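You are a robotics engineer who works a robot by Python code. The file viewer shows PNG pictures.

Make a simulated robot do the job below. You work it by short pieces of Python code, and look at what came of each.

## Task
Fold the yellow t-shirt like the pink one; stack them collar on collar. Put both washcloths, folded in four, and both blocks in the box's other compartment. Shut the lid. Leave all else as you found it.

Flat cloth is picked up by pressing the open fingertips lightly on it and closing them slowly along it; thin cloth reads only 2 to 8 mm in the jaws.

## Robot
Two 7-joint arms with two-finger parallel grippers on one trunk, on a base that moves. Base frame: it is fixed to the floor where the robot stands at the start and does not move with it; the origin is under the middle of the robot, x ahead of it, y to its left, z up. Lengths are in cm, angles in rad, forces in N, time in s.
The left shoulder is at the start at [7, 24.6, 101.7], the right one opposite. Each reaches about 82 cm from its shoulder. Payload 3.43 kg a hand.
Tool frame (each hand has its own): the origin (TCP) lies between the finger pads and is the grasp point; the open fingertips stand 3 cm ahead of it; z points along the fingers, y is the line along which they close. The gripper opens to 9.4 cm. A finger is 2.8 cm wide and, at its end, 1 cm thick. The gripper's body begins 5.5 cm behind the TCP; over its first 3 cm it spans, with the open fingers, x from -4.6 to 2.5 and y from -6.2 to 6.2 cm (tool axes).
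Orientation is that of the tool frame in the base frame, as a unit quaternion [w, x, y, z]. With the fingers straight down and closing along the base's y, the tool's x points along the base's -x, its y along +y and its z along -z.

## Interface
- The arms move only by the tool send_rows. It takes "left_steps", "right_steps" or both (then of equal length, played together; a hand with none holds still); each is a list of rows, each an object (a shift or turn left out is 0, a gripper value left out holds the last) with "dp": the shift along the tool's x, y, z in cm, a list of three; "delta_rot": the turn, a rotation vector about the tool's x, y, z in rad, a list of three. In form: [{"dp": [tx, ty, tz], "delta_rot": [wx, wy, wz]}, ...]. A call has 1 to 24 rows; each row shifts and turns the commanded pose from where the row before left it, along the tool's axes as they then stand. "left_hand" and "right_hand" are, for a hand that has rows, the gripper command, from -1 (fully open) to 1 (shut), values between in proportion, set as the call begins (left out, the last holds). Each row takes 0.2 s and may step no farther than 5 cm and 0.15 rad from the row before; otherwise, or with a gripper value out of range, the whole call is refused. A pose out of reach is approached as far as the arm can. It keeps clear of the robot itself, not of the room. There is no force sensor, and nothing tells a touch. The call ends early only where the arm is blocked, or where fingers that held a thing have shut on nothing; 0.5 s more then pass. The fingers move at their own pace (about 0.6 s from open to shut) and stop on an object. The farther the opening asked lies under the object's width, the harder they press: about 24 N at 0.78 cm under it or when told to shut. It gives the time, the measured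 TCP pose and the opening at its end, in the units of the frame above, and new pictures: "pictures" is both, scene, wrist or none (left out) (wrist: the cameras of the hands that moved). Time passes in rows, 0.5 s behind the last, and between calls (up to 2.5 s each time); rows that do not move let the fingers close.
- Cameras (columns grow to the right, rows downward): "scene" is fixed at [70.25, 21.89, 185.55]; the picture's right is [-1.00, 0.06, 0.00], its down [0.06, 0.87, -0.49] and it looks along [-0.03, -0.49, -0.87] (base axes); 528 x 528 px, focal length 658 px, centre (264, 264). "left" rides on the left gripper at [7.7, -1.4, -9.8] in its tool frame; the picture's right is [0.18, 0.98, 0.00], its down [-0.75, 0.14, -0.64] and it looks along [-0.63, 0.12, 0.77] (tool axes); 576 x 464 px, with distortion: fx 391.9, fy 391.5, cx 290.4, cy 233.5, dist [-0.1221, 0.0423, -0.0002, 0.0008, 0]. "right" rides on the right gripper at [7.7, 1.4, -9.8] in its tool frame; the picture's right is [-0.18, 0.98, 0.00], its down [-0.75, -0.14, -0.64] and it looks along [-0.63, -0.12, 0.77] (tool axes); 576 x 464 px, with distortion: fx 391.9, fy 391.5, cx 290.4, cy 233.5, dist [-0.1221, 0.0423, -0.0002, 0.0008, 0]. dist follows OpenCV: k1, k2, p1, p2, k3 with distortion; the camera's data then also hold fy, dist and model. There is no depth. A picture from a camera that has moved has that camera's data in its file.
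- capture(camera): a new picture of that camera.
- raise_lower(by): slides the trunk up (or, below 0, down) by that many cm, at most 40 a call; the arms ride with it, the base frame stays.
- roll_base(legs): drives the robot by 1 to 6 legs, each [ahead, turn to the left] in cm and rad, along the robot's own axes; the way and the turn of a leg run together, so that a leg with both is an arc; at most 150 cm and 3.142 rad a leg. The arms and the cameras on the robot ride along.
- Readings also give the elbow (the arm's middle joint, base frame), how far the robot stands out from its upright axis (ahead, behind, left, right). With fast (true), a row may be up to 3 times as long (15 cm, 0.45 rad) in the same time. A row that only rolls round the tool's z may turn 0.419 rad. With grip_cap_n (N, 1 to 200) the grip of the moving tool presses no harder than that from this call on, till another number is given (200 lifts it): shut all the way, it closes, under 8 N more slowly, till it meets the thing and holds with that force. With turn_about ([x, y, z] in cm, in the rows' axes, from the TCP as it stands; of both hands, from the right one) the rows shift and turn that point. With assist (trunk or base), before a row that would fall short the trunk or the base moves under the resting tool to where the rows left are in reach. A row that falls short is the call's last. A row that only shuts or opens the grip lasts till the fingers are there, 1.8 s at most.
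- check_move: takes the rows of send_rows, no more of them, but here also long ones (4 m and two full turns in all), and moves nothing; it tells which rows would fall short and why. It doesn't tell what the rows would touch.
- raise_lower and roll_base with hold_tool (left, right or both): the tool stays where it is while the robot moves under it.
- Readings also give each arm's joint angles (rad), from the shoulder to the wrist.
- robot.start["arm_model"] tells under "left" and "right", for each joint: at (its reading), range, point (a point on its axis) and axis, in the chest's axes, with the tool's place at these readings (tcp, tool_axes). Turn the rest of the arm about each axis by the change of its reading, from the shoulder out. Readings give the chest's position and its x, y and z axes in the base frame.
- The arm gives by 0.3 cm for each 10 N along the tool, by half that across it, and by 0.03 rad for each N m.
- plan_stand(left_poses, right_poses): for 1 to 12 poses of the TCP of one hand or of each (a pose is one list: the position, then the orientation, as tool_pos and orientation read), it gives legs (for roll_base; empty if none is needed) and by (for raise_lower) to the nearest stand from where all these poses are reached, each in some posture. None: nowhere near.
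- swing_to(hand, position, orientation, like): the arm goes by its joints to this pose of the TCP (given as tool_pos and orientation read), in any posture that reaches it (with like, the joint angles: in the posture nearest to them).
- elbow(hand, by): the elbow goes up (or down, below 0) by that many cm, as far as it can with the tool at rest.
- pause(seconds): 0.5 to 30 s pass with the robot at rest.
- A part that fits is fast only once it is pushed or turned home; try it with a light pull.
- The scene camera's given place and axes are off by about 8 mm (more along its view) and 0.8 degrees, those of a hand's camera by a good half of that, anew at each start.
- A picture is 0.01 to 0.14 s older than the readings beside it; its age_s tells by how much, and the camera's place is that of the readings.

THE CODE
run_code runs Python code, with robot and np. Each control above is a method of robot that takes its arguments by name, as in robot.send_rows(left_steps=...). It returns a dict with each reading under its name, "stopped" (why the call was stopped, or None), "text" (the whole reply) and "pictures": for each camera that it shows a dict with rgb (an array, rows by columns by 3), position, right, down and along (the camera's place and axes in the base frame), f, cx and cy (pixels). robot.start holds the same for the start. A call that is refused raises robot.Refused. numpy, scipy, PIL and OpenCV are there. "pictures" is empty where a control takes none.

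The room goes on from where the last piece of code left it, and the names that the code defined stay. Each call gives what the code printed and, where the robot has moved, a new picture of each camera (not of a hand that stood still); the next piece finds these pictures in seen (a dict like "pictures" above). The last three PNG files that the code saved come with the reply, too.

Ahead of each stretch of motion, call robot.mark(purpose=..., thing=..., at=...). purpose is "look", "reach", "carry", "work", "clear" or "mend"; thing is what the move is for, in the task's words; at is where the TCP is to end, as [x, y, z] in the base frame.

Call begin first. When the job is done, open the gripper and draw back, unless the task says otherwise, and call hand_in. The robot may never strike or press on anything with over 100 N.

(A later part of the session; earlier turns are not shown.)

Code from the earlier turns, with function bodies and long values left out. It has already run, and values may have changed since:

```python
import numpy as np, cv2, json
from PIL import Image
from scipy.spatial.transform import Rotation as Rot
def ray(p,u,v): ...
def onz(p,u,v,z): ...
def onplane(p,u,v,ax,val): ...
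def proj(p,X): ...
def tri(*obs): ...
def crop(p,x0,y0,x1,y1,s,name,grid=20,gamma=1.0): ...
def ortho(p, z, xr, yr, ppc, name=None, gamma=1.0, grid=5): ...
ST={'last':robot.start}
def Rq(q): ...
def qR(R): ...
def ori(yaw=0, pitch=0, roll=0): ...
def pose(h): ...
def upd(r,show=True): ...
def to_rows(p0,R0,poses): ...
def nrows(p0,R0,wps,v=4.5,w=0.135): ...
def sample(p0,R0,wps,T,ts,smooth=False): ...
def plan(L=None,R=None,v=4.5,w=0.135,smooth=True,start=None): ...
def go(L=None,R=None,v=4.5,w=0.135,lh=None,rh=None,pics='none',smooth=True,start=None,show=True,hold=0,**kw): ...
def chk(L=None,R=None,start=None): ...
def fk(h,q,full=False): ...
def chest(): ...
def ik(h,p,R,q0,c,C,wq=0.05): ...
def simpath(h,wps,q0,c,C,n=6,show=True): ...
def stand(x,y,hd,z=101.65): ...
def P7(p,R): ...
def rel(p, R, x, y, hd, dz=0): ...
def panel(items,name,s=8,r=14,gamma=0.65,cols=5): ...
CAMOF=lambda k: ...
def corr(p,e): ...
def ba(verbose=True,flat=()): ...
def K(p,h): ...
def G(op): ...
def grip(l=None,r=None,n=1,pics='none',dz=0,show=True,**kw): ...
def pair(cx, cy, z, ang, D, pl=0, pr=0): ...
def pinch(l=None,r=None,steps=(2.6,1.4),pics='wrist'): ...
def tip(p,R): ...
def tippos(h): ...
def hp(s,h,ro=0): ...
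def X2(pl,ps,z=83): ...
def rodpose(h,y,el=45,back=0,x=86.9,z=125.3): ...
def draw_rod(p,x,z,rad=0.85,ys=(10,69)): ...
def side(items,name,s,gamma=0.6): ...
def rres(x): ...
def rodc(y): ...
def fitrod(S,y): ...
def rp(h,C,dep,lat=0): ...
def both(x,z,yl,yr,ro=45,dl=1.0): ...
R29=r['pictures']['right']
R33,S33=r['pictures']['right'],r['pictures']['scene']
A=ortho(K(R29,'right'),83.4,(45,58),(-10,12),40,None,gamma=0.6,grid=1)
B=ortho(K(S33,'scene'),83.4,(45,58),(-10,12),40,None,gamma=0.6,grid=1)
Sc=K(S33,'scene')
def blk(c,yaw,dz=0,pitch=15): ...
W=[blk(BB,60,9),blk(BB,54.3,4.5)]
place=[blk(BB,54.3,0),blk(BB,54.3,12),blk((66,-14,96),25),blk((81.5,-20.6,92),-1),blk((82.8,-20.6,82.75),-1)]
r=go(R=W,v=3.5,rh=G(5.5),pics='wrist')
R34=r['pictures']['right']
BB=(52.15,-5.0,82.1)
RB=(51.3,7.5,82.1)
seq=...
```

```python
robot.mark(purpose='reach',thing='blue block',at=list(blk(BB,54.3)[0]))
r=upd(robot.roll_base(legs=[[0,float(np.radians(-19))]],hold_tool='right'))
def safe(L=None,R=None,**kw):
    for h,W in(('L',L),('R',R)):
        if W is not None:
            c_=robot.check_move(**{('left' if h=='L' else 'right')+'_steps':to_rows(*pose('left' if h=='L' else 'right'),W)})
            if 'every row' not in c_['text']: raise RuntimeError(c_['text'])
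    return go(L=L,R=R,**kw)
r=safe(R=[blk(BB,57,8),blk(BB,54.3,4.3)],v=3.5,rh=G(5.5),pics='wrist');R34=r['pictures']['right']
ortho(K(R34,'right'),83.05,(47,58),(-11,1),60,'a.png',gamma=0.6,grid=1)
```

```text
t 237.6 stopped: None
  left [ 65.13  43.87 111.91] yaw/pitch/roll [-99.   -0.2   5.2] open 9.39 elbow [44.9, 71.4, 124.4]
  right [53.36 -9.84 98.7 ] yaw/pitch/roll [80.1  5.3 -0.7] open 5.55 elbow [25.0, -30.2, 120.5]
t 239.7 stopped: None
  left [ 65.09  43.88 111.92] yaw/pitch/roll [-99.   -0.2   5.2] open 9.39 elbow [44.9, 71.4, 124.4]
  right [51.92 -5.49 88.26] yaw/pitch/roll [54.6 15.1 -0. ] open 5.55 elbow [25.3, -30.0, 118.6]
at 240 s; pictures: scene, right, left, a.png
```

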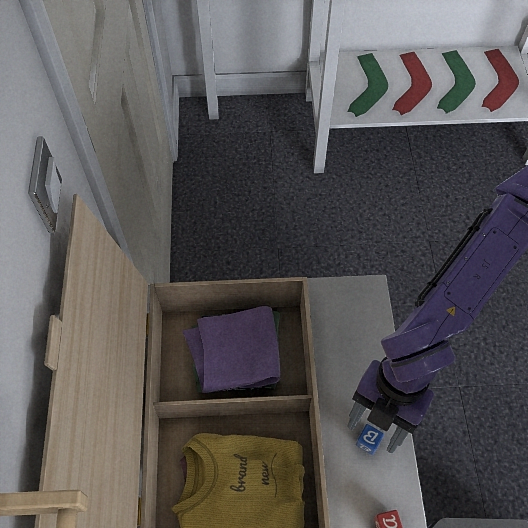

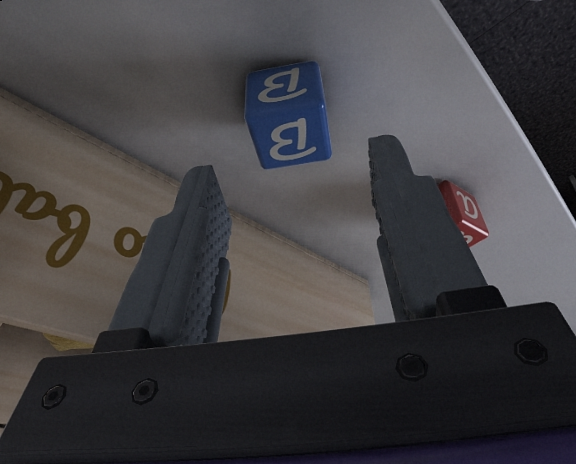

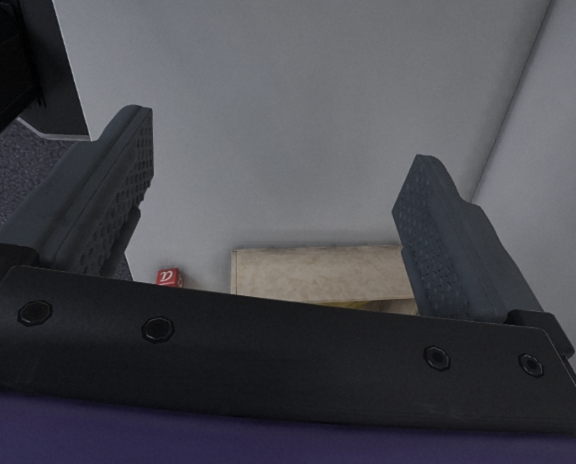

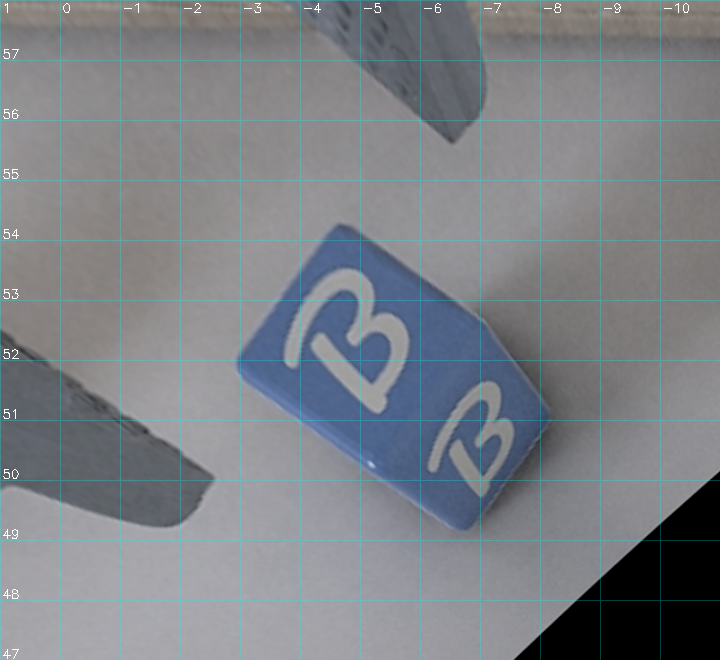

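```python
BB=(52.22,-4.97,82.1)
r=safe(R=[blk(BB,54.3,0)],v=1.6,show=False)
r=grip(None,1,n=2,grip_cap_n=20)
if 2.5<r['right_opening']<3.3:
    PB=(82.55,-21.0,82.75)
    robot.mark(purpose='carry',thing='blue block',at=list(blk(PB,-1)[0]))
    r=safe(R=[blk((52.5,-5.2,89),54.3),blk((56,-8,95.5),46),blk((68,-16,96.5),20),blk((80,-20.8,93),-1),blk(PB,-1,4.5)],v=[3,4,4.5,4,2.5],pics='both')
    crop(r['pictures']['right'],60,0,520,330,2,'a.png',gamma=0.55)
```

```text
t 242.1 stopped: None
  left [ 65.1   43.88 111.92] yaw/pitch/roll [-99.1  -0.2   5.2] open 9.39 elbow [44.9, 71.4, 124.4]
  right [51.91 -5.35 84.07] yaw/pitch/roll [54.1 15.1 -0.1] open 3.1 elbow [26.6, -29.7, 117.0]
t 245.5 stopped: None
  left [ 65.09  43.88 111.93] yaw/pitch/roll [-99.1  -0.2   5.2] open 9.39 elbow [44.9, 71.4, 124.4]
  right [ 82.   -21.13  89.07] yaw/pitch/roll [-1.3 14.8  0.1] open 3.1 elbow [44.0, -20.0, 112.9]
at 246 s; pictures: scene, right, a.png
```

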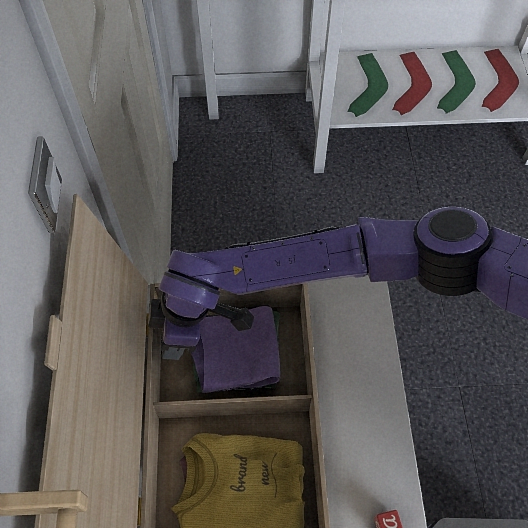

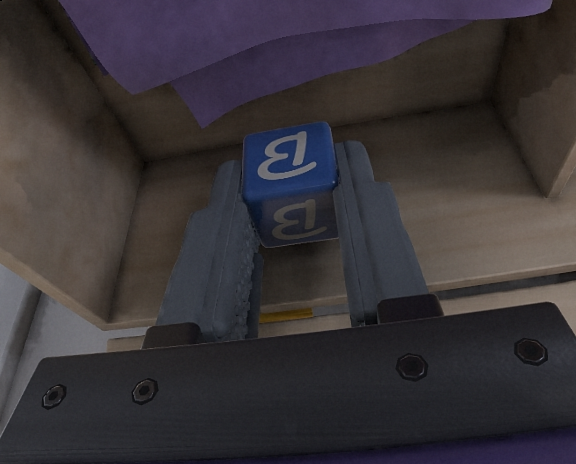

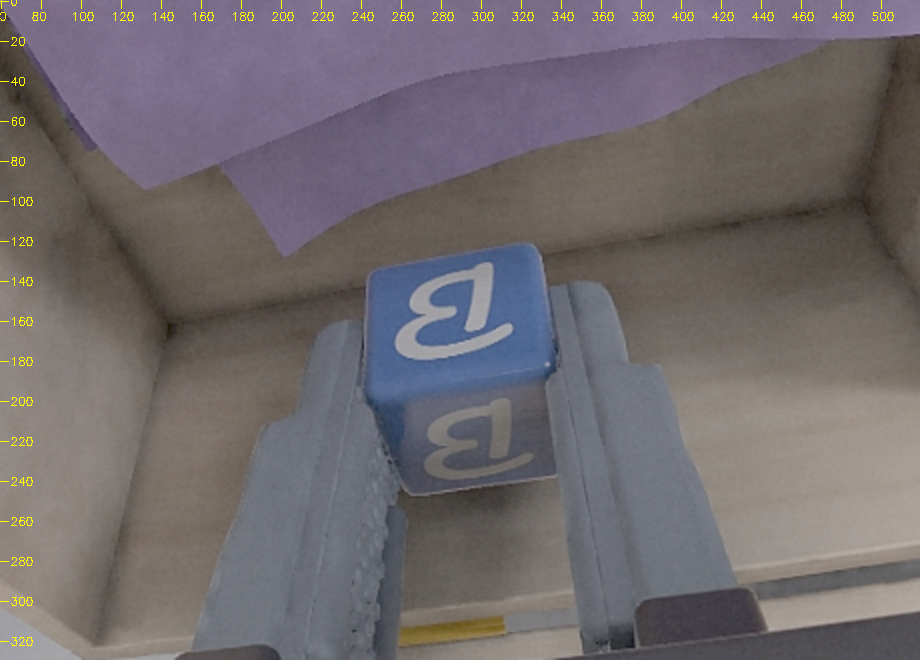

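```python
import inspect
print(pose('right'))
print(PB,RB)
```

```text
(array([ 82.  , -21.13,  89.07]), Rotation.from_matrix(array([[-9.66503701e-01,  2.20637533e-02,  2.55702534e-01],
                            [ 2.15481797e-02,  9.99756202e-01, -4.81801550e-03],
                            [-2.55746498e-01,  8.53294326e-04, -9.66743503e-01]])))
(82.55, -21.0, 82.75) (51.3, 7.5, 82.1)
at 246 s; pictures: none, as the robot has not moved
```

```python
robot.mark(purpose='carry',thing='blue block',at=list(blk(PB,-1)[0]))
r=safe(R=[blk(PB,-1)],v=1.3,pics='both')
print(r['right_tool_pos'],blk(PB,-1)[0])
```

```text
t 246.8 stopped: None
  left [ 65.11  43.86 111.92] yaw/pitch/roll [-99.   -0.2   5.2] open 9.39 elbow [44.9, 71.4, 124.4]
  right [ 82.07 -21.04  84.66] yaw/pitch/roll [-0.7 15.2  0.1] open 3.1 elbow [44.6, -18.4, 111.1]
[82.07, -21.04, 84.66] [ 82.03244075 -20.99096597  84.68185165]
at 247 s; pictures: scene, right
```

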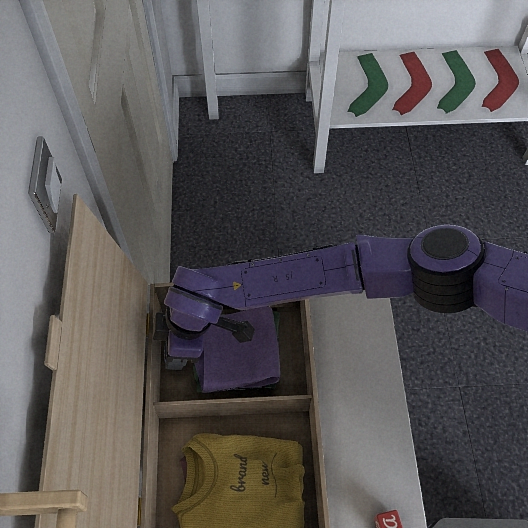

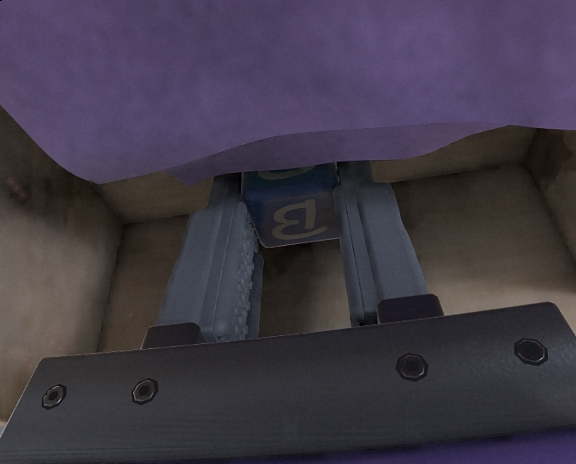

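```python
robot.mark(purpose='clear',thing='blue block',at=list(blk(PB,-1,12)[0]))
grip(r=G(4.3),n=2)
r=safe(R=[blk(PB,-1,5),blk((81.5,-20.5,95),2)],v=3,pics='both')
```

```text
t 247.6 stopped: None
  left [ 65.1   43.88 111.92] yaw/pitch/roll [-99.   -0.2   5.2] open 9.39 elbow [44.9, 71.4, 124.4]
  right [ 82.08 -20.93  84.64] yaw/pitch/roll [-0.7 15.2  0.1] open 4.31 elbow [44.6, -18.4, 111.1]
t 249.2 stopped: None
  left [ 65.11  43.87 111.92] yaw/pitch/roll [-99.   -0.2   5.2] open 9.39 elbow [44.9, 71.4, 124.5]
  right [ 81.   -20.55  96.97] yaw/pitch/roll [ 1.7 15.1 -0.5] open 4.31 elbow [42.5, -22.4, 115.7]
at 249 s; pictures: scene, right
```

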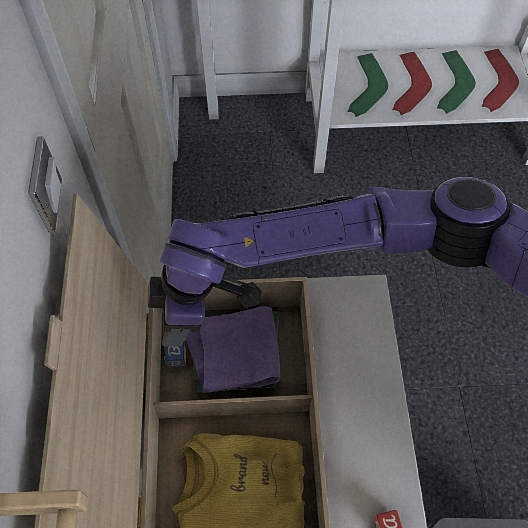

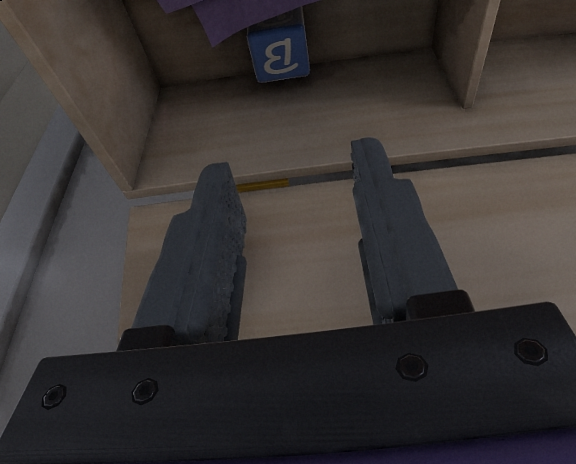

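```python
W=[blk((76,-16,97),18),blk((60,0,96),70),blk(RB,98.8,6)]
robot.mark(purpose='reach',thing='red block',at=list(blk(RB,98.8,0)[0]))
r=safe(R=W,v=4.5,rh=G(5.8),pics='both')
c=K(r['pictures']['right'],'right')
ortho(c,83.05,(45,58),(1,14),40,'o.png',grid=1)
```

```text
t 252.3 stopped: None
  left [ 65.11  43.9  111.92] yaw/pitch/roll [-99.   -0.2   5.2] open 9.39 elbow [44.9, 71.4, 124.4]
  right [51.22  6.85 90.32] yaw/pitch/roll [99.1 15.4  0.2] open 5.8 elbow [34.9, -26.7, 113.3]
at 252 s; pictures: scene, right, o.png
```

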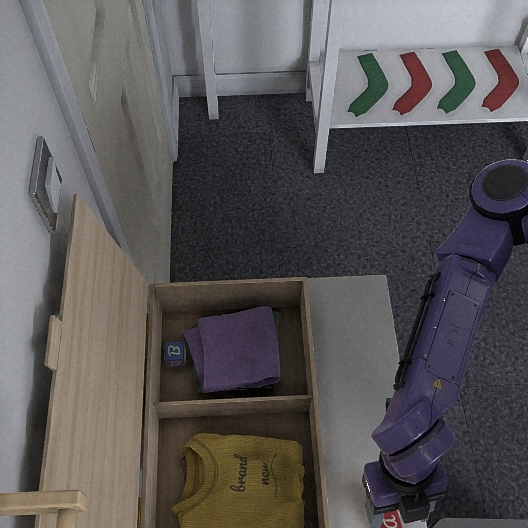

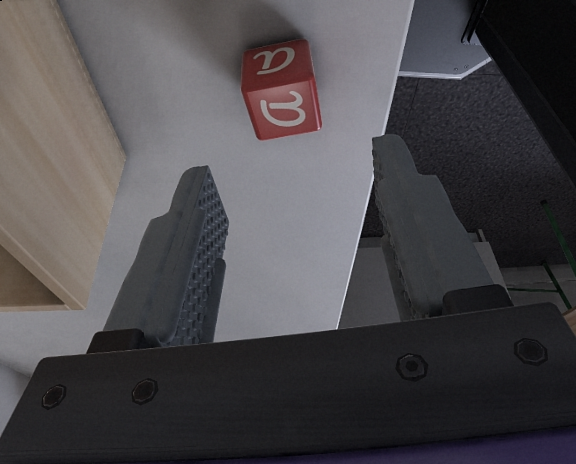

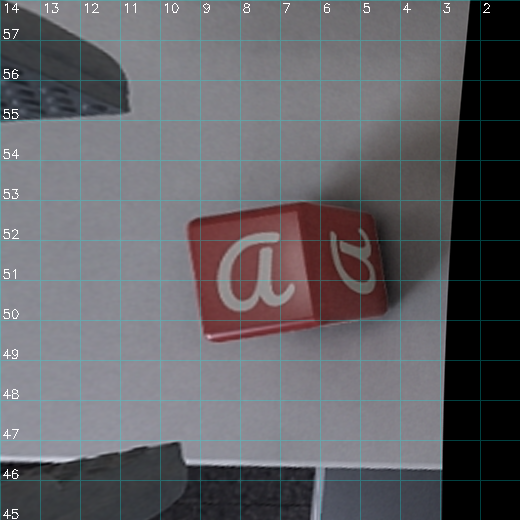

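```python
RB=(51.2,7.7,82.1)
r=safe(R=[blk(RB,98.3,0)],v=2.2)
r=grip(r=1,n=4,pics='both',grip_cap_n=20)
```

```text
t 253.4 stopped: None
  left [ 65.11  43.88 111.92] yaw/pitch/roll [-99.1  -0.2   5.2] open 9.39 elbow [44.9, 71.4, 124.4]
  right [51.26  7.21 84.04] yaw/pitch/roll [98.5 15.   0.2] open 5.8 elbow [35.4, -25.5, 110.9]
t 255.2 stopped: None
  left [ 65.1   43.89 111.92] yaw/pitch/roll [-99.   -0.2   5.2] open 9.39 elbow [44.9, 71.4, 124.4]
  right [51.29  7.22 84.03] yaw/pitch/roll [98.5 15.   0.2] open 3.1 elbow [35.5, -25.5, 110.9]
at 255 s; pictures: scene, right
```

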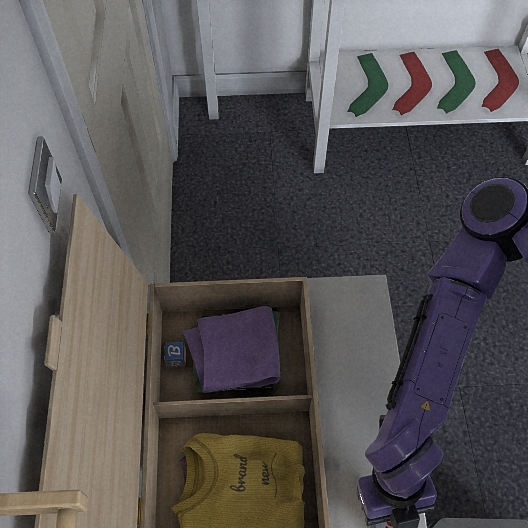

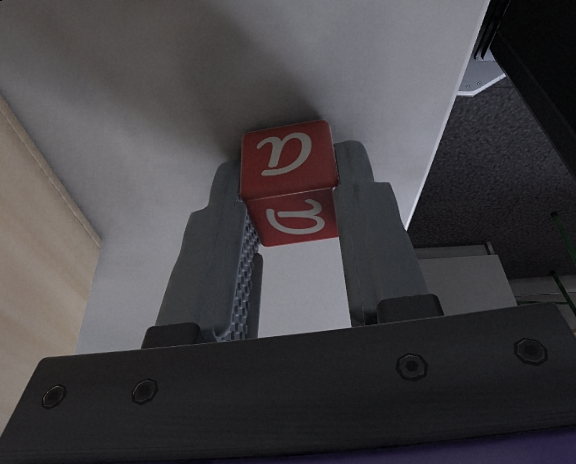

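```python
PR=(82.6,-15.9,82.75)
robot.mark(purpose='carry',thing='red block',at=list(blk(PR,-1)[0]))
W=[blk(RB,98.3,6),blk((53,5,95),88),blk((66,-8,96.5),40),blk((80,-15,94),3),blk(PR,-1,6.5)]
r=safe(R=W,v=4.2,pics='both')
PRpic=r['pictures']
c=K(r['pictures']['right'],'right')
ortho(c,83.7,(76,90),(-26,-8),40,'o.png',grid=1,gamma=0.7)
ortho(c,86.8,(76,90),(-26,-8),40,'o2.png',grid=1,gamma=0.7)
```

```text
t 259.0 stopped: None
  left [ 65.1   43.88 111.93] yaw/pitch/roll [-99.1  -0.2   5.2] open 9.39 elbow [44.9, 71.4, 124.4]
  right [ 81.94 -16.01  91.31] yaw/pitch/roll [-1.  15.1 -0.3] open 3.1 elbow [43.9, -20.3, 113.3]
at 259 s; pictures: scene, right, o.png, o2.png
```

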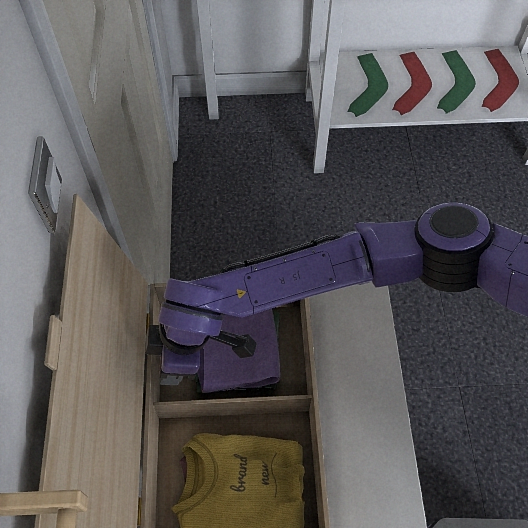

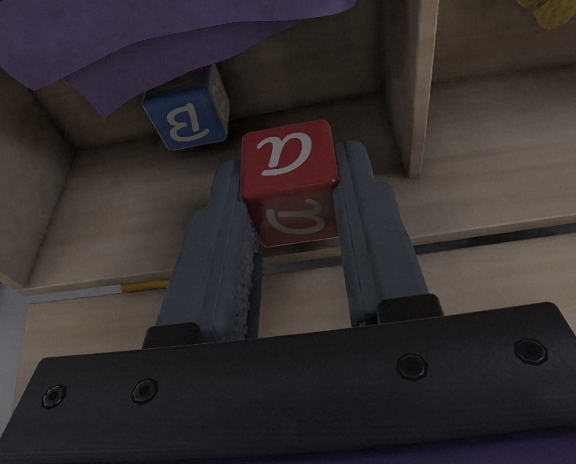

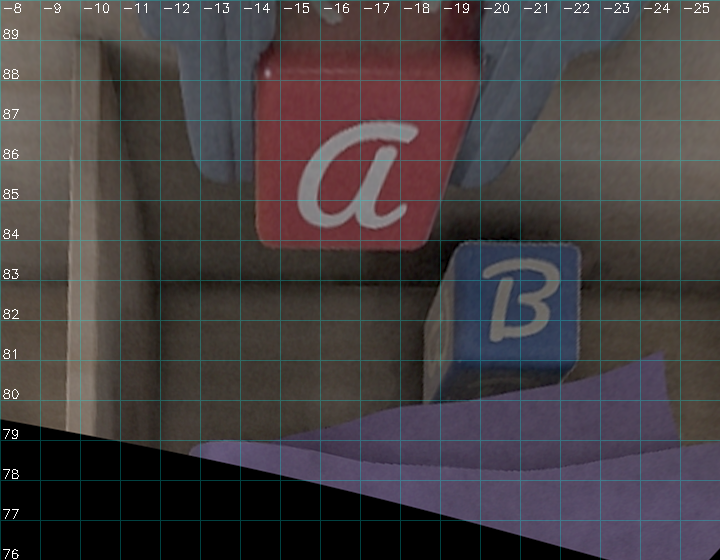

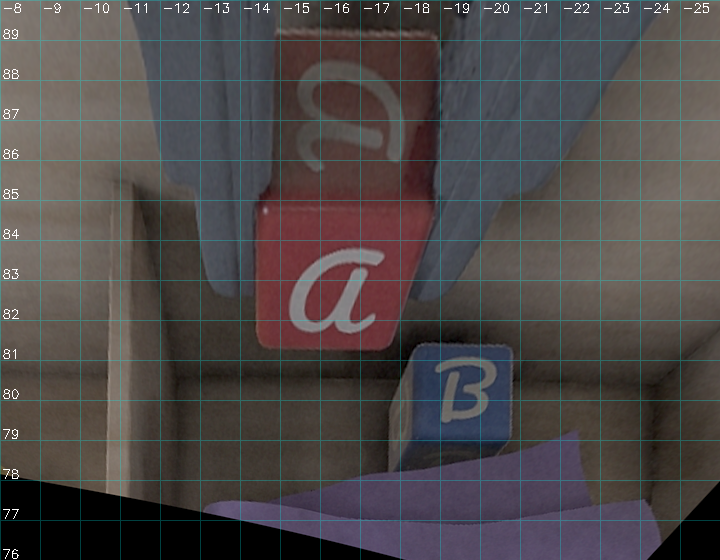

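```python
PR=(82.55,-15.6,82.72)
r=safe(R=[blk(PR,-1,3.5),blk(PR,-1)],v=1.6,pics='both')
```

```text
t 260.6 stopped: None
  left [ 65.1   43.87 111.92] yaw/pitch/roll [-99.   -0.2   5.2] open 9.39 elbow [44.9, 71.4, 124.4]
  right [ 82.04 -15.52  84.55] yaw/pitch/roll [-1.1 15.2  0.3] open 3.1 elbow [44.5, -18.2, 110.6]
at 261 s; pictures: scene, right
```

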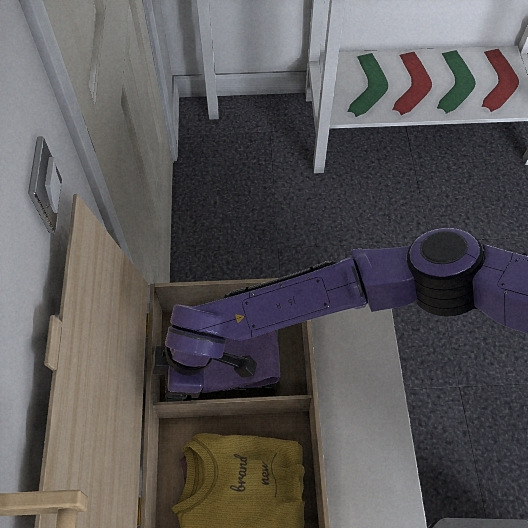

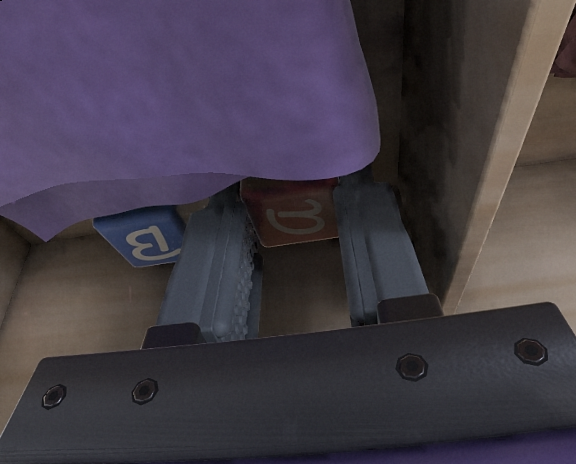

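```python
H=np.array([86.2,-9.4,90.3])
def arcpose(th,p,Rr=27.4,ins=0.4):
    t=np.radians(th);c=H+Rr*np.array([-np.cos(t),0,np.sin(t)])
    R=ori(0,p);return tip(c+ins*R.apply([0,0,1]),R)
for p0,p1 in((35,70),(40,60),(45,45),(45,30),(50,50),(40,80)):
    W=[blk(PR,-1,12),tip((86,-9.4,121),ori(0,p0))]+[arcpose(th,p0+(p1-p0)*(103-th)/103) for th in (103,90,75,60,45,30,15,0)]
    print(p0,p1);chk(R=W)
print(ST['last']['text'])
```

```text
35 70
right hand would fall short: row 5, 6, 7, 8, 9, 10 (row 5: joint 3, 7 at its end (1 is at the shoulder); short by 1.3 cm and 0.017 rad; another posture of the arm reaches the last pose; with assist the robot looks for a place from which the rows are in reach)
40 60
right hand would fall short: row 5, 6, 7, 8, 9, 10 (row 5: joint 3, 7 at its end (1 is at the shoulder); short by 2.1 cm and 0.017 rad; another posture of the arm reaches the last pose; with assist the robot looks for a place from which the rows are in reach)
45 45
right hand would fall short: row 5, 6, 7, 8, 9, 10 (row 5: joint 3, 7 at its end (1 is at the shoulder); short by 2.3 cm and 0.017 rad; another posture of the arm reaches the last pose; with assist the robot looks for a place from which the rows are in reach)
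45 30
right hand would fall short: row 6, 7, 8, 9, 10 (row 6: joint 3, 7 at its end (1 is at the shoulder); short by 5.6 cm and 0.017 rad; another posture of the arm reaches the last pose; with assist the robot looks for a place from which the rows are in reach)
50 50
right hand would fall short: row 5, 6, 7, 8, 9, 10 (row 5: joint 3, 7 at its end (1 is at the shoulder); short by 7.1 cm and 0.017 rad; another posture of the arm reaches the last pose; with assist the robot looks for a place from which the rows are in reach)
40 80
right hand would fall short: row 5, 6, 7, 8, 9, 10 (row 5: joint 3, 7 at its end (1 is at the shoulder); short by 4.7 cm and 0.07 rad; another posture of the arm reaches the last pose; with assist the robot looks for a place from which the rows are in reach)
t: 260.6
left_tool_pos: [65.1, 43.87, 111.92]
left_orientation: [0.033, 0.76, 0.649, 0.031]
left_opening: 9.39
left_joint angles: [1.747, 1.124, 1.662, 2.08, -0.742, -2.094, 0.038]
left_elbow: [44.9, 71.4, 124.4]
right_tool_pos: [82.04, -15.52, 84.55]
right_orientation: [0.132, 0.009, 0.991, 0.001]
right_opening: 3.1
right_joint angles: [1.077, 0.648, 1.916, 0.937, 0.822, 1.306, 2.979]
right_elbow: [44.5, -18.2, 110.6]
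right joints allow a turn about the tool's z of: [0.0, -6.109]
trunk travel left (down, up): [-79.5, 4.5]
robot x, y, heading: [18.77, 24.13, -0.087]
stands out: [70.0, 27.0, 56.0, 47.0]
chest position: [18.81, 24.02, 121.45]
chest axes: [[0.9961, -0.0877, -0.0001], [0.0877, 0.9961, 0.0001], [0.0001, -0.0001, 1.0]]
at 261 s; pictures: scene
```

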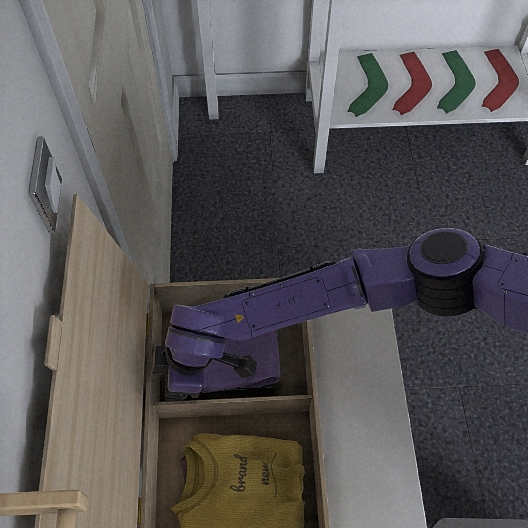

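```python
a=PRpic['scene']['rgb'].astype(float).mean(2);b=seen['scene']['rgb'].astype(float).mean(2)
for (x0,y0,x1,y1) in((280,380,340,520),(30,180,140,480)):
    print(cv2.phaseCorrelate(a[y0:y1,x0:x1],b[y0:y1,x0:x1]))
import json
print(json.dumps(robot.start['arm_model']['right']))
crop(seen['scene'],20,290,100,390,8,'c.png')
```

```text
((0.004391668477392585, -0.017353170203207924), 0.9402528940999934)
((0.01353331083195286, -0.023200474259482462), 0.8924667134112089)
{"at": [2.84087, 0.72222, 0.94911, 1.41511, 1.18037, 2.77176, 2.52095], "range": [[-1.15192, 2.96706], [-0.40143, 2.56563], [-2.56563, 2.56563], [0.03491, 2.51327], [-2.86234, 2.86234], [-2.86234, 2.86234], [-3.00197, 3.00197]], "point": [[6.99, -17.7, 0.01], [6.99, -24.62, 0.01], [8.92, -30.36, 6.24], [15.54, -41.95, 21.77], [23.8, -38.81, 28.51], [40.66, -27.43, 38.69], [40.65, -27.44, 33.19]], "axis": [[0.0, -1.0, 0.0001], [0.9551, 0.0, -0.2961], [0.2222, -0.6609, 0.7168], [-0.6625, 0.4371, 0.6084], [0.7412, 0.5002, 0.4477], [0.502, 0.7047, -0.5013], [-0.0011, -0.0009, -1.0]], "slides": [false, false, false, false, false, false, false], "tcp": [40.63, -27.45, 19.69], "tool_axes": [[-1.0, -0.0014, 0.0011], [-0.0014, 1.0, -0.0009], [-0.0011, -0.0009, -1.0]]}
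at 261 s; pictures: c.png
```

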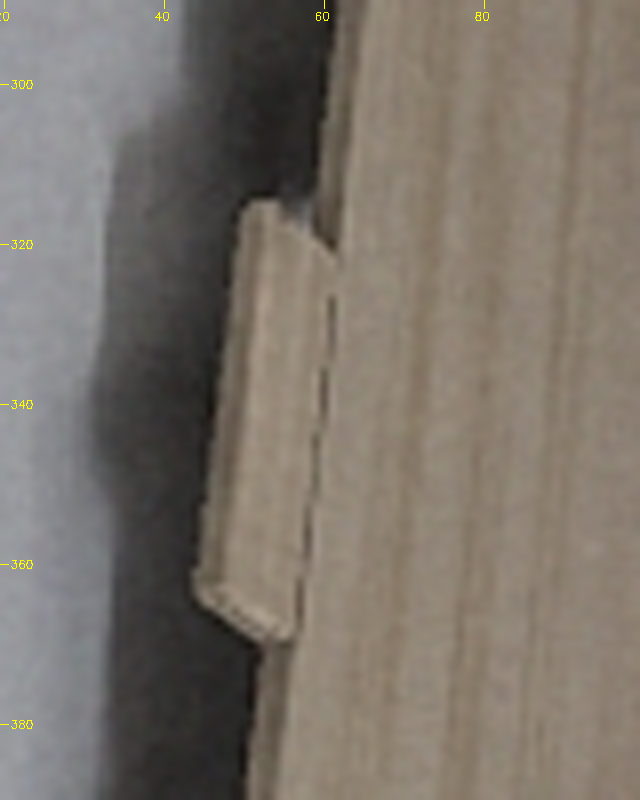

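```python
def oriB(p,roll=180): return ori(0,p)*Rot.from_euler('z',-roll,degrees=True)
def arcB(th,p,Rr=27.4,ins=0.4):
    t=np.radians(th);c=H+Rr*np.array([-np.cos(t),0,np.sin(t)])
    R=oriB(p);return tip(c+ins*R.apply([0,0,1]),R)
q0=ST['last']['right_joint angles'];cc=np.array(ST['last']['chest position']);CC=np.array(ST['last']['chest axes']).T
for p0,p1 in((45,90),(45,70),(45,45),(45,20),(60,60),(70,100)):
    W=[blk(PR,-1,12),tip((79,-12,107),oriB(30,85)),tip((84,-9.4,120),oriB(p0,170))]+[arcB(th,p0+(p1-p0)*(103-th)/103) for th in (103,90,75,60,45,30,15,0)]
    print(p0,p1);chk(R=W)
    if p1 in (90,45): simpath('right',W,q0,cc,CC)
```

```text
45 90
right hand would fall short: row 8, 9, 10, 11 (row 8: joint 4 at its end (1 is at the shoulder); short by 0.8 cm and 0.017 rad; another posture of the arm reaches the last pose; with assist the robot looks for a place from which the rows are in reach)
right [ 82.  -15.6  96.7] err 0.0 q [1.26 0.76 1.91 1.14 0.78 1.59 2.95] elbow [ 44. -21. 115.]
right [ 77.5 -12.  109.6] err 0.0 q [1.49 1.06 1.8  1.69 0.84 1.52 1.77] elbow [ 38. -26. 121.]
right [ 81.9  -9.4 122.1] err 0.0 q [1.79 0.96 1.68 1.61 0.87 1.41 0.38] elbow [ 40. -25. 126.]
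right [ 90.5  -9.4 118.8] err 0.0 q [1.71 0.7  1.66 1.18 0.94 1.25 0.11] elbow [ 46. -20. 125.]
right [ 84.2  -9.4 119.3] err 0.0 q [1.71 0.96 1.67 1.61 0.81 1.22 0.33] elbow [ 40. -25. 124.]
right [ 76.9  -9.4 118.2] err 0.0 q [1.66 1.22 1.68 2.   0.66 1.16 0.55] elbow [ 34. -28. 123.]
right [ 70.2  -9.4 115.2] err 0.0 q [1.57 1.48 1.65 2.32 0.43 1.04 0.8 ] elbow [ 27. -30. 122.]
right [ 64.4  -9.4 110.5] err 1.64 q [1.55 1.67 1.42 2.47 0.06 0.83 1.11] elbow [ 21. -30. 121.]
right [ 59.9  -9.4 104.6] err 2.9 q [ 2.17  1.96  0.43  2.47 -0.67  0.63  1.43] elbow [ 15. -28. 114.]
right [57.2 -9.4 97.7] err 2.37 q [ 2.19  2.27  0.17  2.44 -1.21  0.54  1.62] elbow [  8. -22. 108.]
right [56.2 -9.4 90.3] err 0.01 q [ 2.33  2.41 -0.07  2.16 -2.    0.58  2.22] elbow [  8. -19. 104.]
45 70
right hand would fall short: row 9, 10, 11 (row 9: joint 4 at its end (1 is at the shoulder); short by 6.0 cm and 0.052 rad; another posture of the arm reaches the last pose; with assist the robot looks for a place from which the rows are in reach)
45 45
right hand would fall short: row 10, 11 (row 10: joint 4 at its end (1 is at the shoulder); short by 7.2 cm and 0.0 rad; another posture of the arm reaches the last pose; with assist the robot looks for a place from which the rows are in reach)
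right [ 82.  -15.6  96.7] err 0.0 q [1.26 0.76 1.91 1.14 0.78 1.59 2.95] elbow [ 44. -21. 115.]
right [ 77.5 -12.  109.6] err 0.0 q [1.49 1.06 1.8  1.69 0.84 1.52 1.77] elbow [ 38. -26. 121.]
right [ 81.9  -9.4 122.1] err 0.0 q [1.79 0.96 1.68 1.61 0.87 1.41 0.38] elbow [ 40. -25. 126.]
right [ 90.5  -9.4 118.8] err 0.0 q [1.71 0.7  1.66 1.18 0.94 1.25 0.11] elbow [ 46. -20. 125.]
right [ 84.4  -9.4 119.5] err 0.02 q [1.75 0.91 1.65 1.52 0.88 1.33 0.22] elbow [ 42. -24. 125.]
right [ 77.3  -9.4 118.6] err 0.02 q [1.76 1.12 1.65 1.85 0.84 1.38 0.32] elbow [ 36. -27. 125.]
right [ 70.7  -9.4 115.9] err 0.02 q [1.73 1.33 1.64 2.14 0.79 1.37 0.42] elbow [ 31. -29. 123.]
right [ 65.   -9.4 111.5] err 0.0 q [1.67 1.53 1.6  2.37 0.72 1.3  0.52] elbow [ 25. -30. 122.]
right [ 60.6  -9.4 105.8] err 1.06 q [1.64 1.66 1.43 2.47 0.62 1.16 0.6 ] elbow [ 22. -30. 121.]
right [57.9 -9.4 99.2] err 2.03 q [2.2  1.78 0.62 2.47 0.41 1.05 0.61] elbow [ 19. -30. 117.]
right [57.  -9.4 92.1] err 1.77 q [2.39 2.   0.19 2.46 0.05 1.02 0.6 ] elbow [ 15. -27. 111.]
45 20
every row is in reach
60 60
right hand would fall short: row 9, 10, 11 (row 9: joint 4 at its end (1 is at the shoulder); short by 5.9 cm and 0.0 rad; another posture of the arm reaches the last pose; with assist the robot looks for a place from which the rows are in reach)
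70 100
every row is in reach
at 261 s; pictures: scene
```

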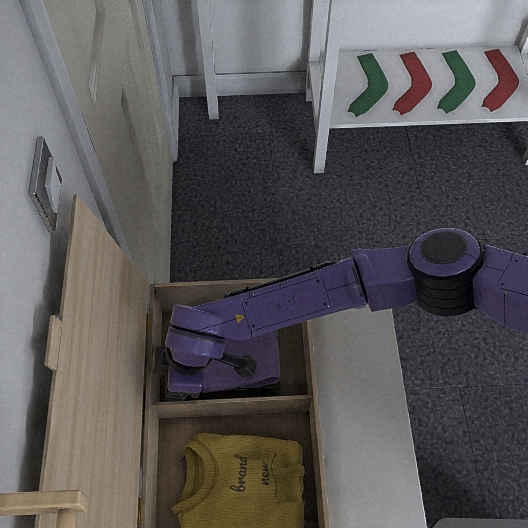

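```python
robot.mark(purpose='clear',thing='red block',at=list(blk(PR,-1,11)[0]))
grip(r=G(4.0),n=2)
r=safe(R=[blk(PR,-1,5),blk((81.8,-15.4,94),3)],v=3.2,pics='both')
P0=r['pictures']
```

```text
t 261.3 stopped: None
  left [ 65.11  43.88 111.92] yaw/pitch/roll [-99.   -0.2   5.2] open 9.39 elbow [44.9, 71.4, 124.4]
  right [ 82.05 -15.51  84.64] yaw/pitch/roll [-1.1 15.2  0.3] open 4.0 elbow [44.5, -18.3, 110.6]
t 262.7 stopped: None
  left [ 65.12  43.89 111.91] yaw/pitch/roll [-99.1  -0.2   5.2] open 9.39 elbow [44.9, 71.4, 124.4]
  right [ 81.3  -15.43  95.88] yaw/pitch/roll [ 3.  14.9 -0. ] open 4.0 elbow [43.3, -21.5, 114.9]
at 263 s; pictures: scene, right
```

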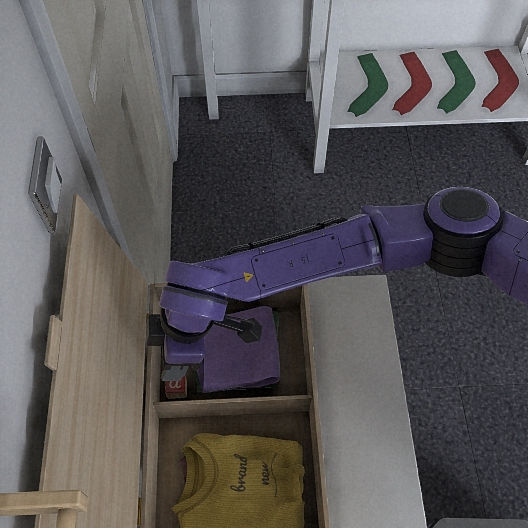

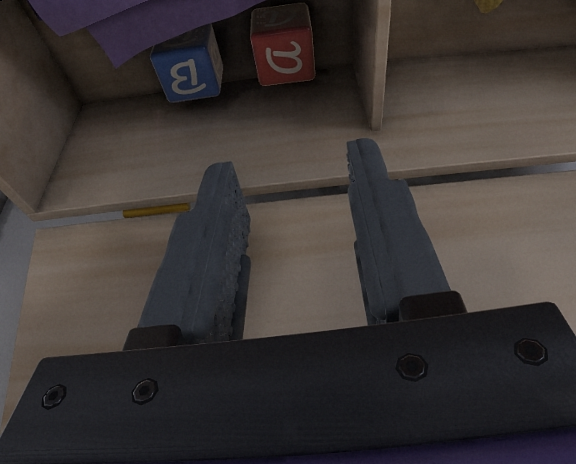

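```python
crop(P0['right'],10,180,210,250,5,'a.png',gamma=0.6)
crop(PRpic['right'],0,255,200,325,5,'b.png',gamma=0.6)
```

```text
at 263 s; pictures: a.png, b.png
```

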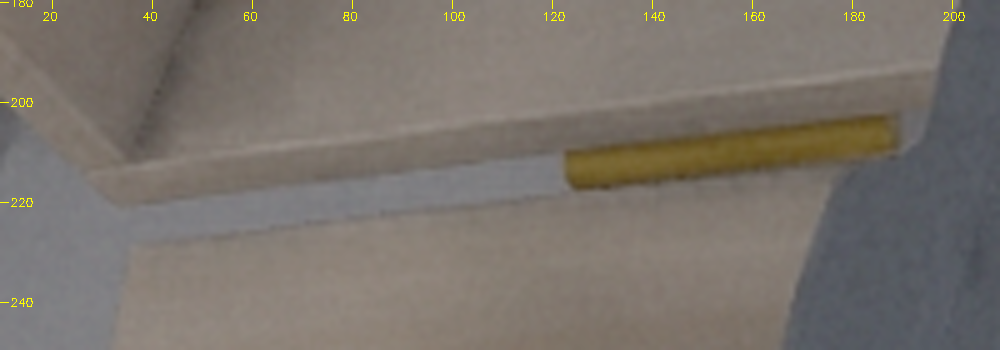

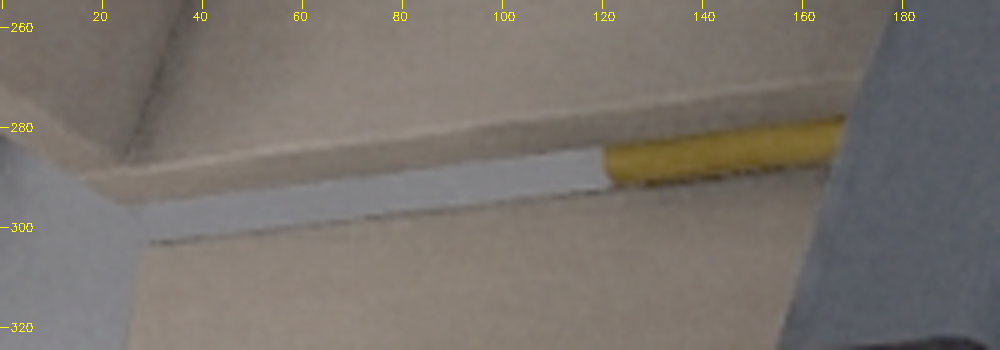

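```python
cA=K(P0['right'],'right');cB=K(PRpic['right'],'right')
print('knuckle',tri((cA,123.2,213.7),(cB,121,287.8)))
print('box outer corner',tri((cA,32.5,220.7),(cB,24,295.5)))
print('box inner corner',tri((cA,35.5,212),(cB,24.5,287.5)))
print('lid corner',tri((cA,35.7,228),(cB,29,303.3)))
def oriF(p): return oriB(p,90)
d=oriF(33).apply([0,0,1]);print(d,oriF(33).as_matrix().round(2))
T0=np.array([92.6,-9.8,117.3])
W=[tip((79,-13,104),oriB(22,45)),tip((82,-10.5,116),oriB(30,82)),tip(T0-6.5*d,oriF(33))]
chk(R=W+[tip(T0,oriF(33))])
print([w[0].round(1) for w in W])
```

```text
knuckle (array([ 85.87, -24.9 ,  90.09]), [0.02, 0.02])
box outer corner (array([ 85.64, -30.34,  89.92]), [0.01, 0.01])
box inner corner (array([ 84.98, -29.7 ,  89.89]), [0.02, 0.02])
lid corner (array([ 86.02, -30.3 ,  90.16]), [0.02, 0.02])
[ 0.54463904  0.         -0.83867057] [[-0.   -0.84  0.54]
 [-1.    0.    0.  ]
 [-0.   -0.54 -0.84]]
every row is in reach
[array([ 77.9, -13. , 106.8]), array([ 80.5, -10.5, 118.6]), array([ 87.4,  -9.8, 125.3])]
at 263 s; pictures: scene
```

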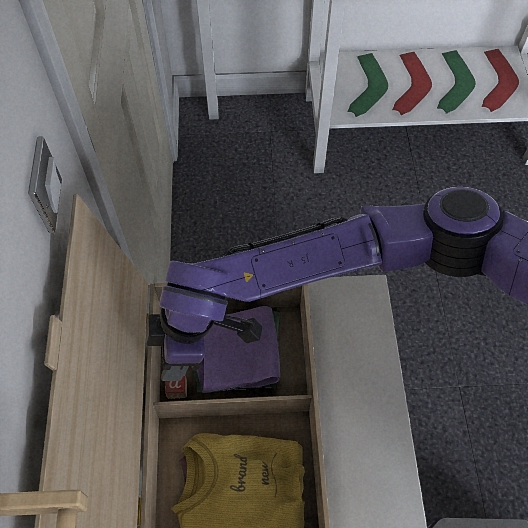

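```python
robot.mark(purpose='reach',thing='lid',at=list(tip(T0,oriF(33))[0]))
r=safe(R=W[:2],v=4.5,rh=G(3.2),pics='wrist');P1=r['pictures']
r=safe(R=W[2:],v=3.5,pics='both');P2=r['pictures']
Image.fromarray(P1['right']['rgb']).save('p1.png')
```

```text
t 265.5 stopped: None
  left [ 65.1   43.88 111.92] yaw/pitch/roll [-99.1  -0.2   5.2] open 9.39 elbow [44.9, 71.4, 124.4]
  right [ 80.53 -10.5  118.64] yaw/pitch/roll [ 83.    4.1 -29.6] open 3.22 elbow [42.1, -23.5, 124.2]
t 266.7 stopped: None
  left [ 65.11  43.89 111.92] yaw/pitch/roll [-99.1  -0.2   5.2] open 9.39 elbow [44.9, 71.4, 124.4]
  right [ 87.34  -9.81 125.19] yaw/pitch/roll [ 89.9   0.1 -32.9] open 3.22 elbow [46.9, -17.2, 128.1]
at 267 s; pictures: scene, right, p1.png
```

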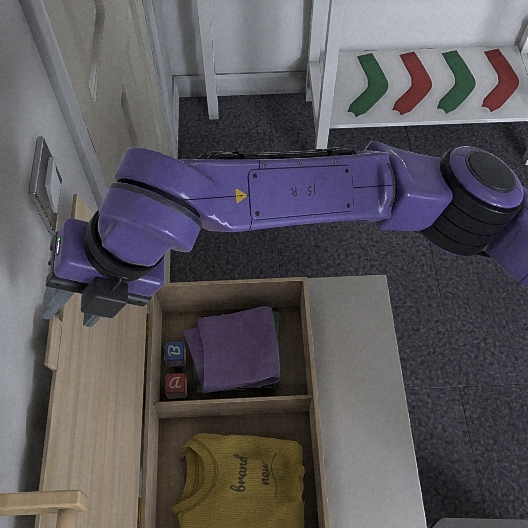

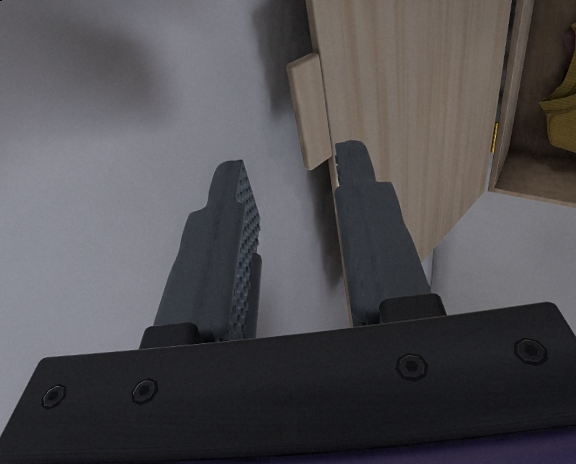

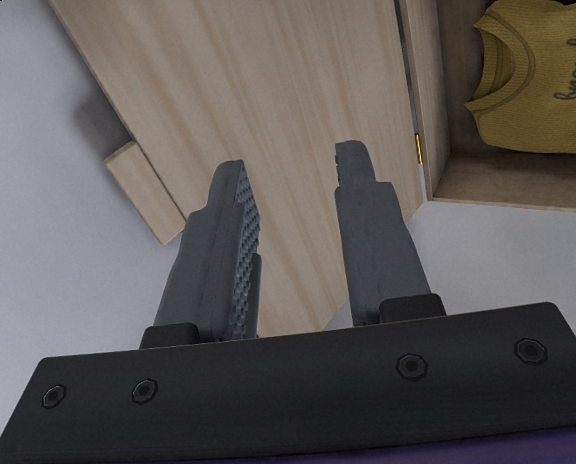

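```python
crop(P1['right'],90,125,200,255,7,'a.png',gamma=0.8,grid=10)
crop(P2['right'],265,40,355,185,7,'b.png',gamma=0.8,grid=10)
```

```text
at 267 s; pictures: a.png, b.png
```

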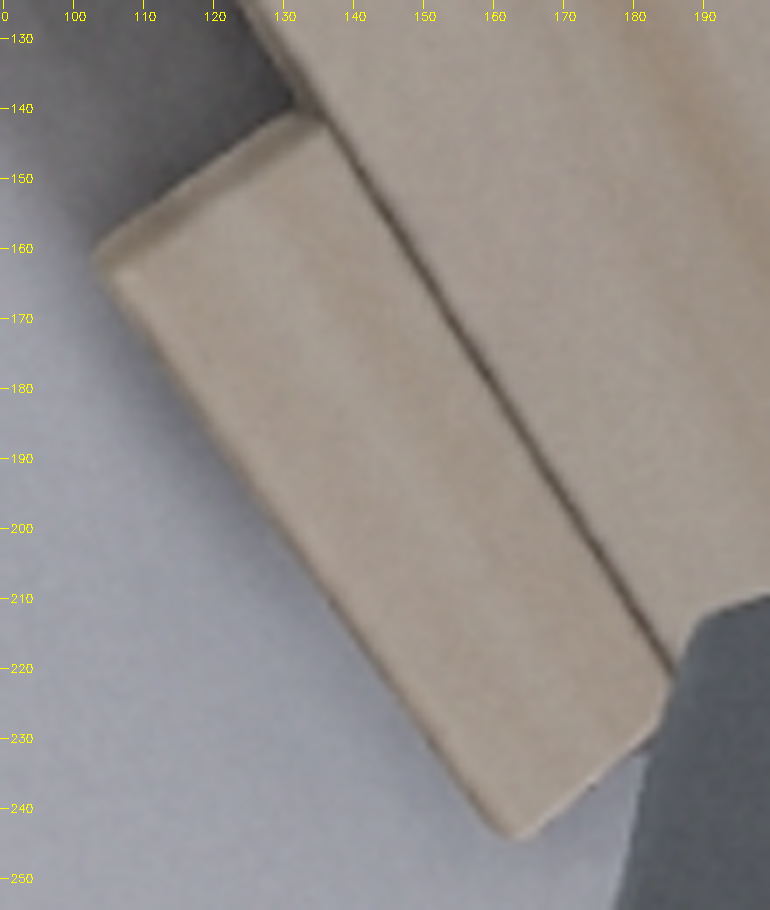

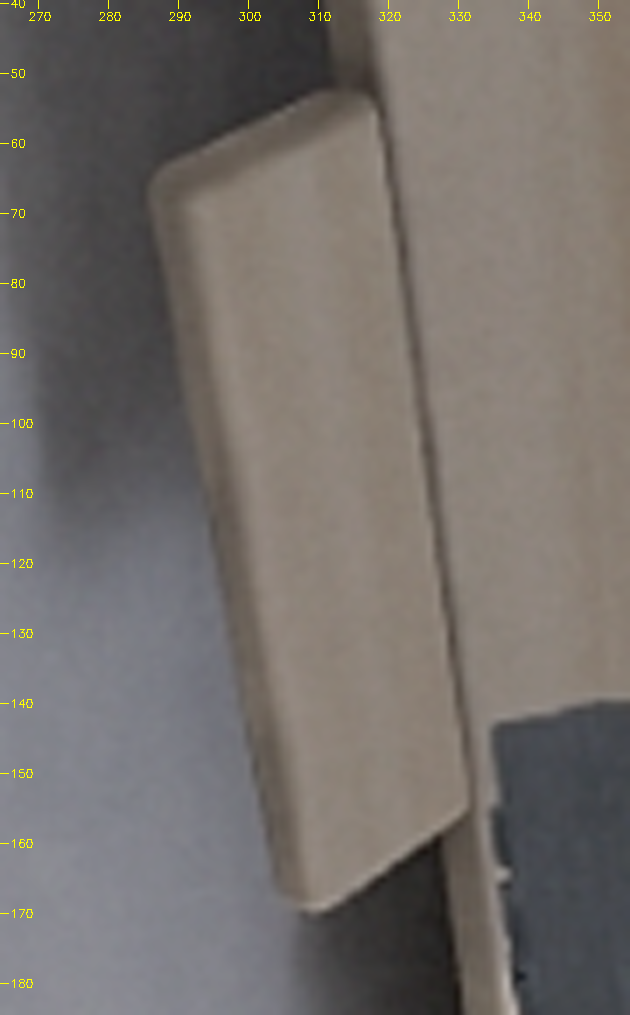

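```python
c1=K(P1['right'],'right');c2=K(P2['right'],'right');cs=K(P2['scene'],'scene')
A1=tri((c1,105,163.5),(c2,291.5,68));print('outer front right',A1)
A2=tri((c1,162.5,245.3),(c2,309,170.5));print('outer front left',A2)
A3=tri((c1,137,142),(c2,319.3,55));print('root front right',A3)
A4=tri((c1,102.5,161),(c2,285,65));print('outer rear right',A4)
A5=tri((c1,132,139.5),(c2,312,51.5));print('root rear right',A5)
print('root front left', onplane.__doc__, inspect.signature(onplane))
print('hinge2',tri((c1,420.5,164),(c2,492,151)),tri((c1,417,133),(c2,497,123)))
print('box corner',tri((c1,428,199),(c2,489,190)))
for A in (A1,A2,A3,A4,A5):
    v=A[0]-np.array([85.9,0,90.1]);print(np.hypot(v[0],v[2]).round(2),np.degrees(np.arctan2(v[2],-v[0])).round(1),proj(cs,A[0][None]).round(1))
crop(P2['right'],400,100,576,290,5,'a.png',gamma=0.8,grid=10)
```

```text
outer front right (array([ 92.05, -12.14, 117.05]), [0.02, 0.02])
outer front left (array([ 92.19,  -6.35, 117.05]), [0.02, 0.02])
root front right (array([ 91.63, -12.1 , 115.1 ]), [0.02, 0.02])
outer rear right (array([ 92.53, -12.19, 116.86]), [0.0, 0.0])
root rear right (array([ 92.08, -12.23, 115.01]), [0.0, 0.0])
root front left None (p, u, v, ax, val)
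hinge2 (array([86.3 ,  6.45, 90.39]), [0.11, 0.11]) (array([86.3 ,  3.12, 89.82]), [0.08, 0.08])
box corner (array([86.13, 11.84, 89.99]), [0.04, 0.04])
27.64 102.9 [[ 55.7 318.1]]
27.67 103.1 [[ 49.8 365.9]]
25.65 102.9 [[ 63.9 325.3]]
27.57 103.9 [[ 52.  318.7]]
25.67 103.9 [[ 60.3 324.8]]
at 267 s; pictures: a.png
```

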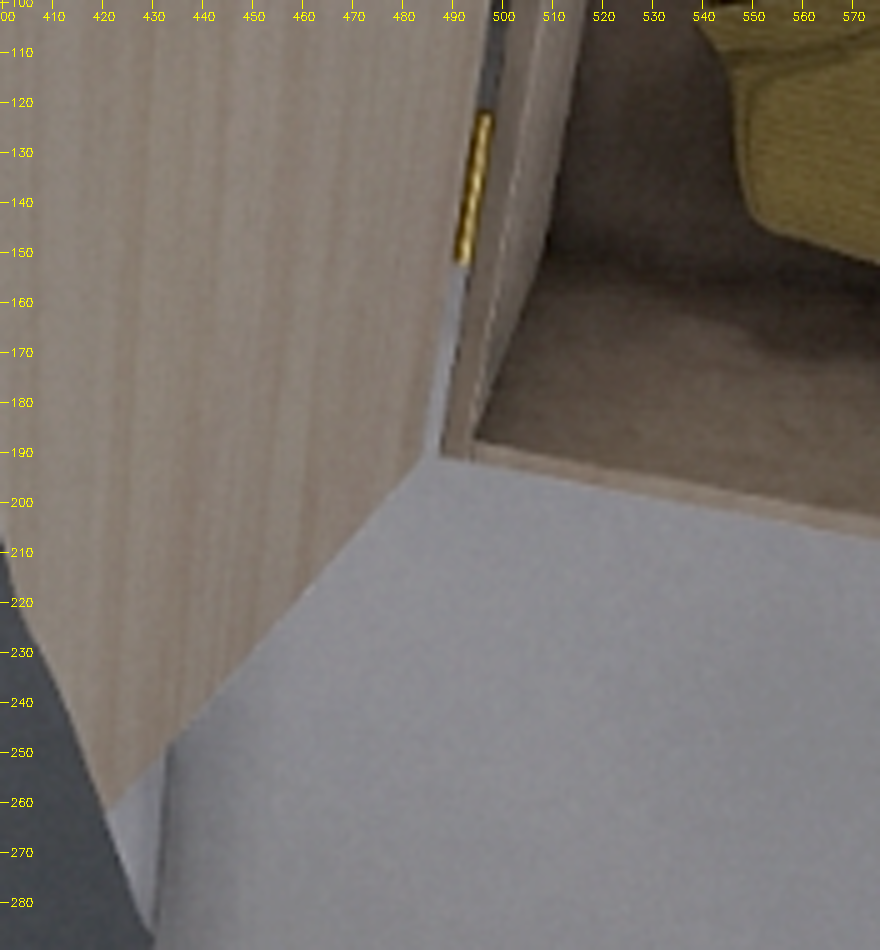

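```python
def wallview(c,x,yr=(-22,0),zr=(108,122),ppc=20):
    ys=np.arange(yr[1],yr[0],-1/ppc);zs=np.arange(zr[1],zr[0],-1/ppc)
    Y,Z_=np.meshgrid(ys,zs);P=np.stack([np.full(Y.size,x),Y.ravel(),Z_.ravel()],1)
    uv=proj(c,P)
    return cv2.remap(c['rgb'],uv[:,0].reshape(Y.shape).astype(np.float32),uv[:,1].reshape(Y.shape).astype(np.float32),cv2.INTER_CUBIC)
csA=K(P0['scene'],'scene')
rows=[]
for x in (93.7,94.7,95.7):
    rows.append(np.hstack([wallview(c,x,ppc=16) for c in (c1,c2,csA)]))
Image.fromarray(np.vstack(rows)).save('w.png')
```

```text
at 267 s; pictures: w.png
```

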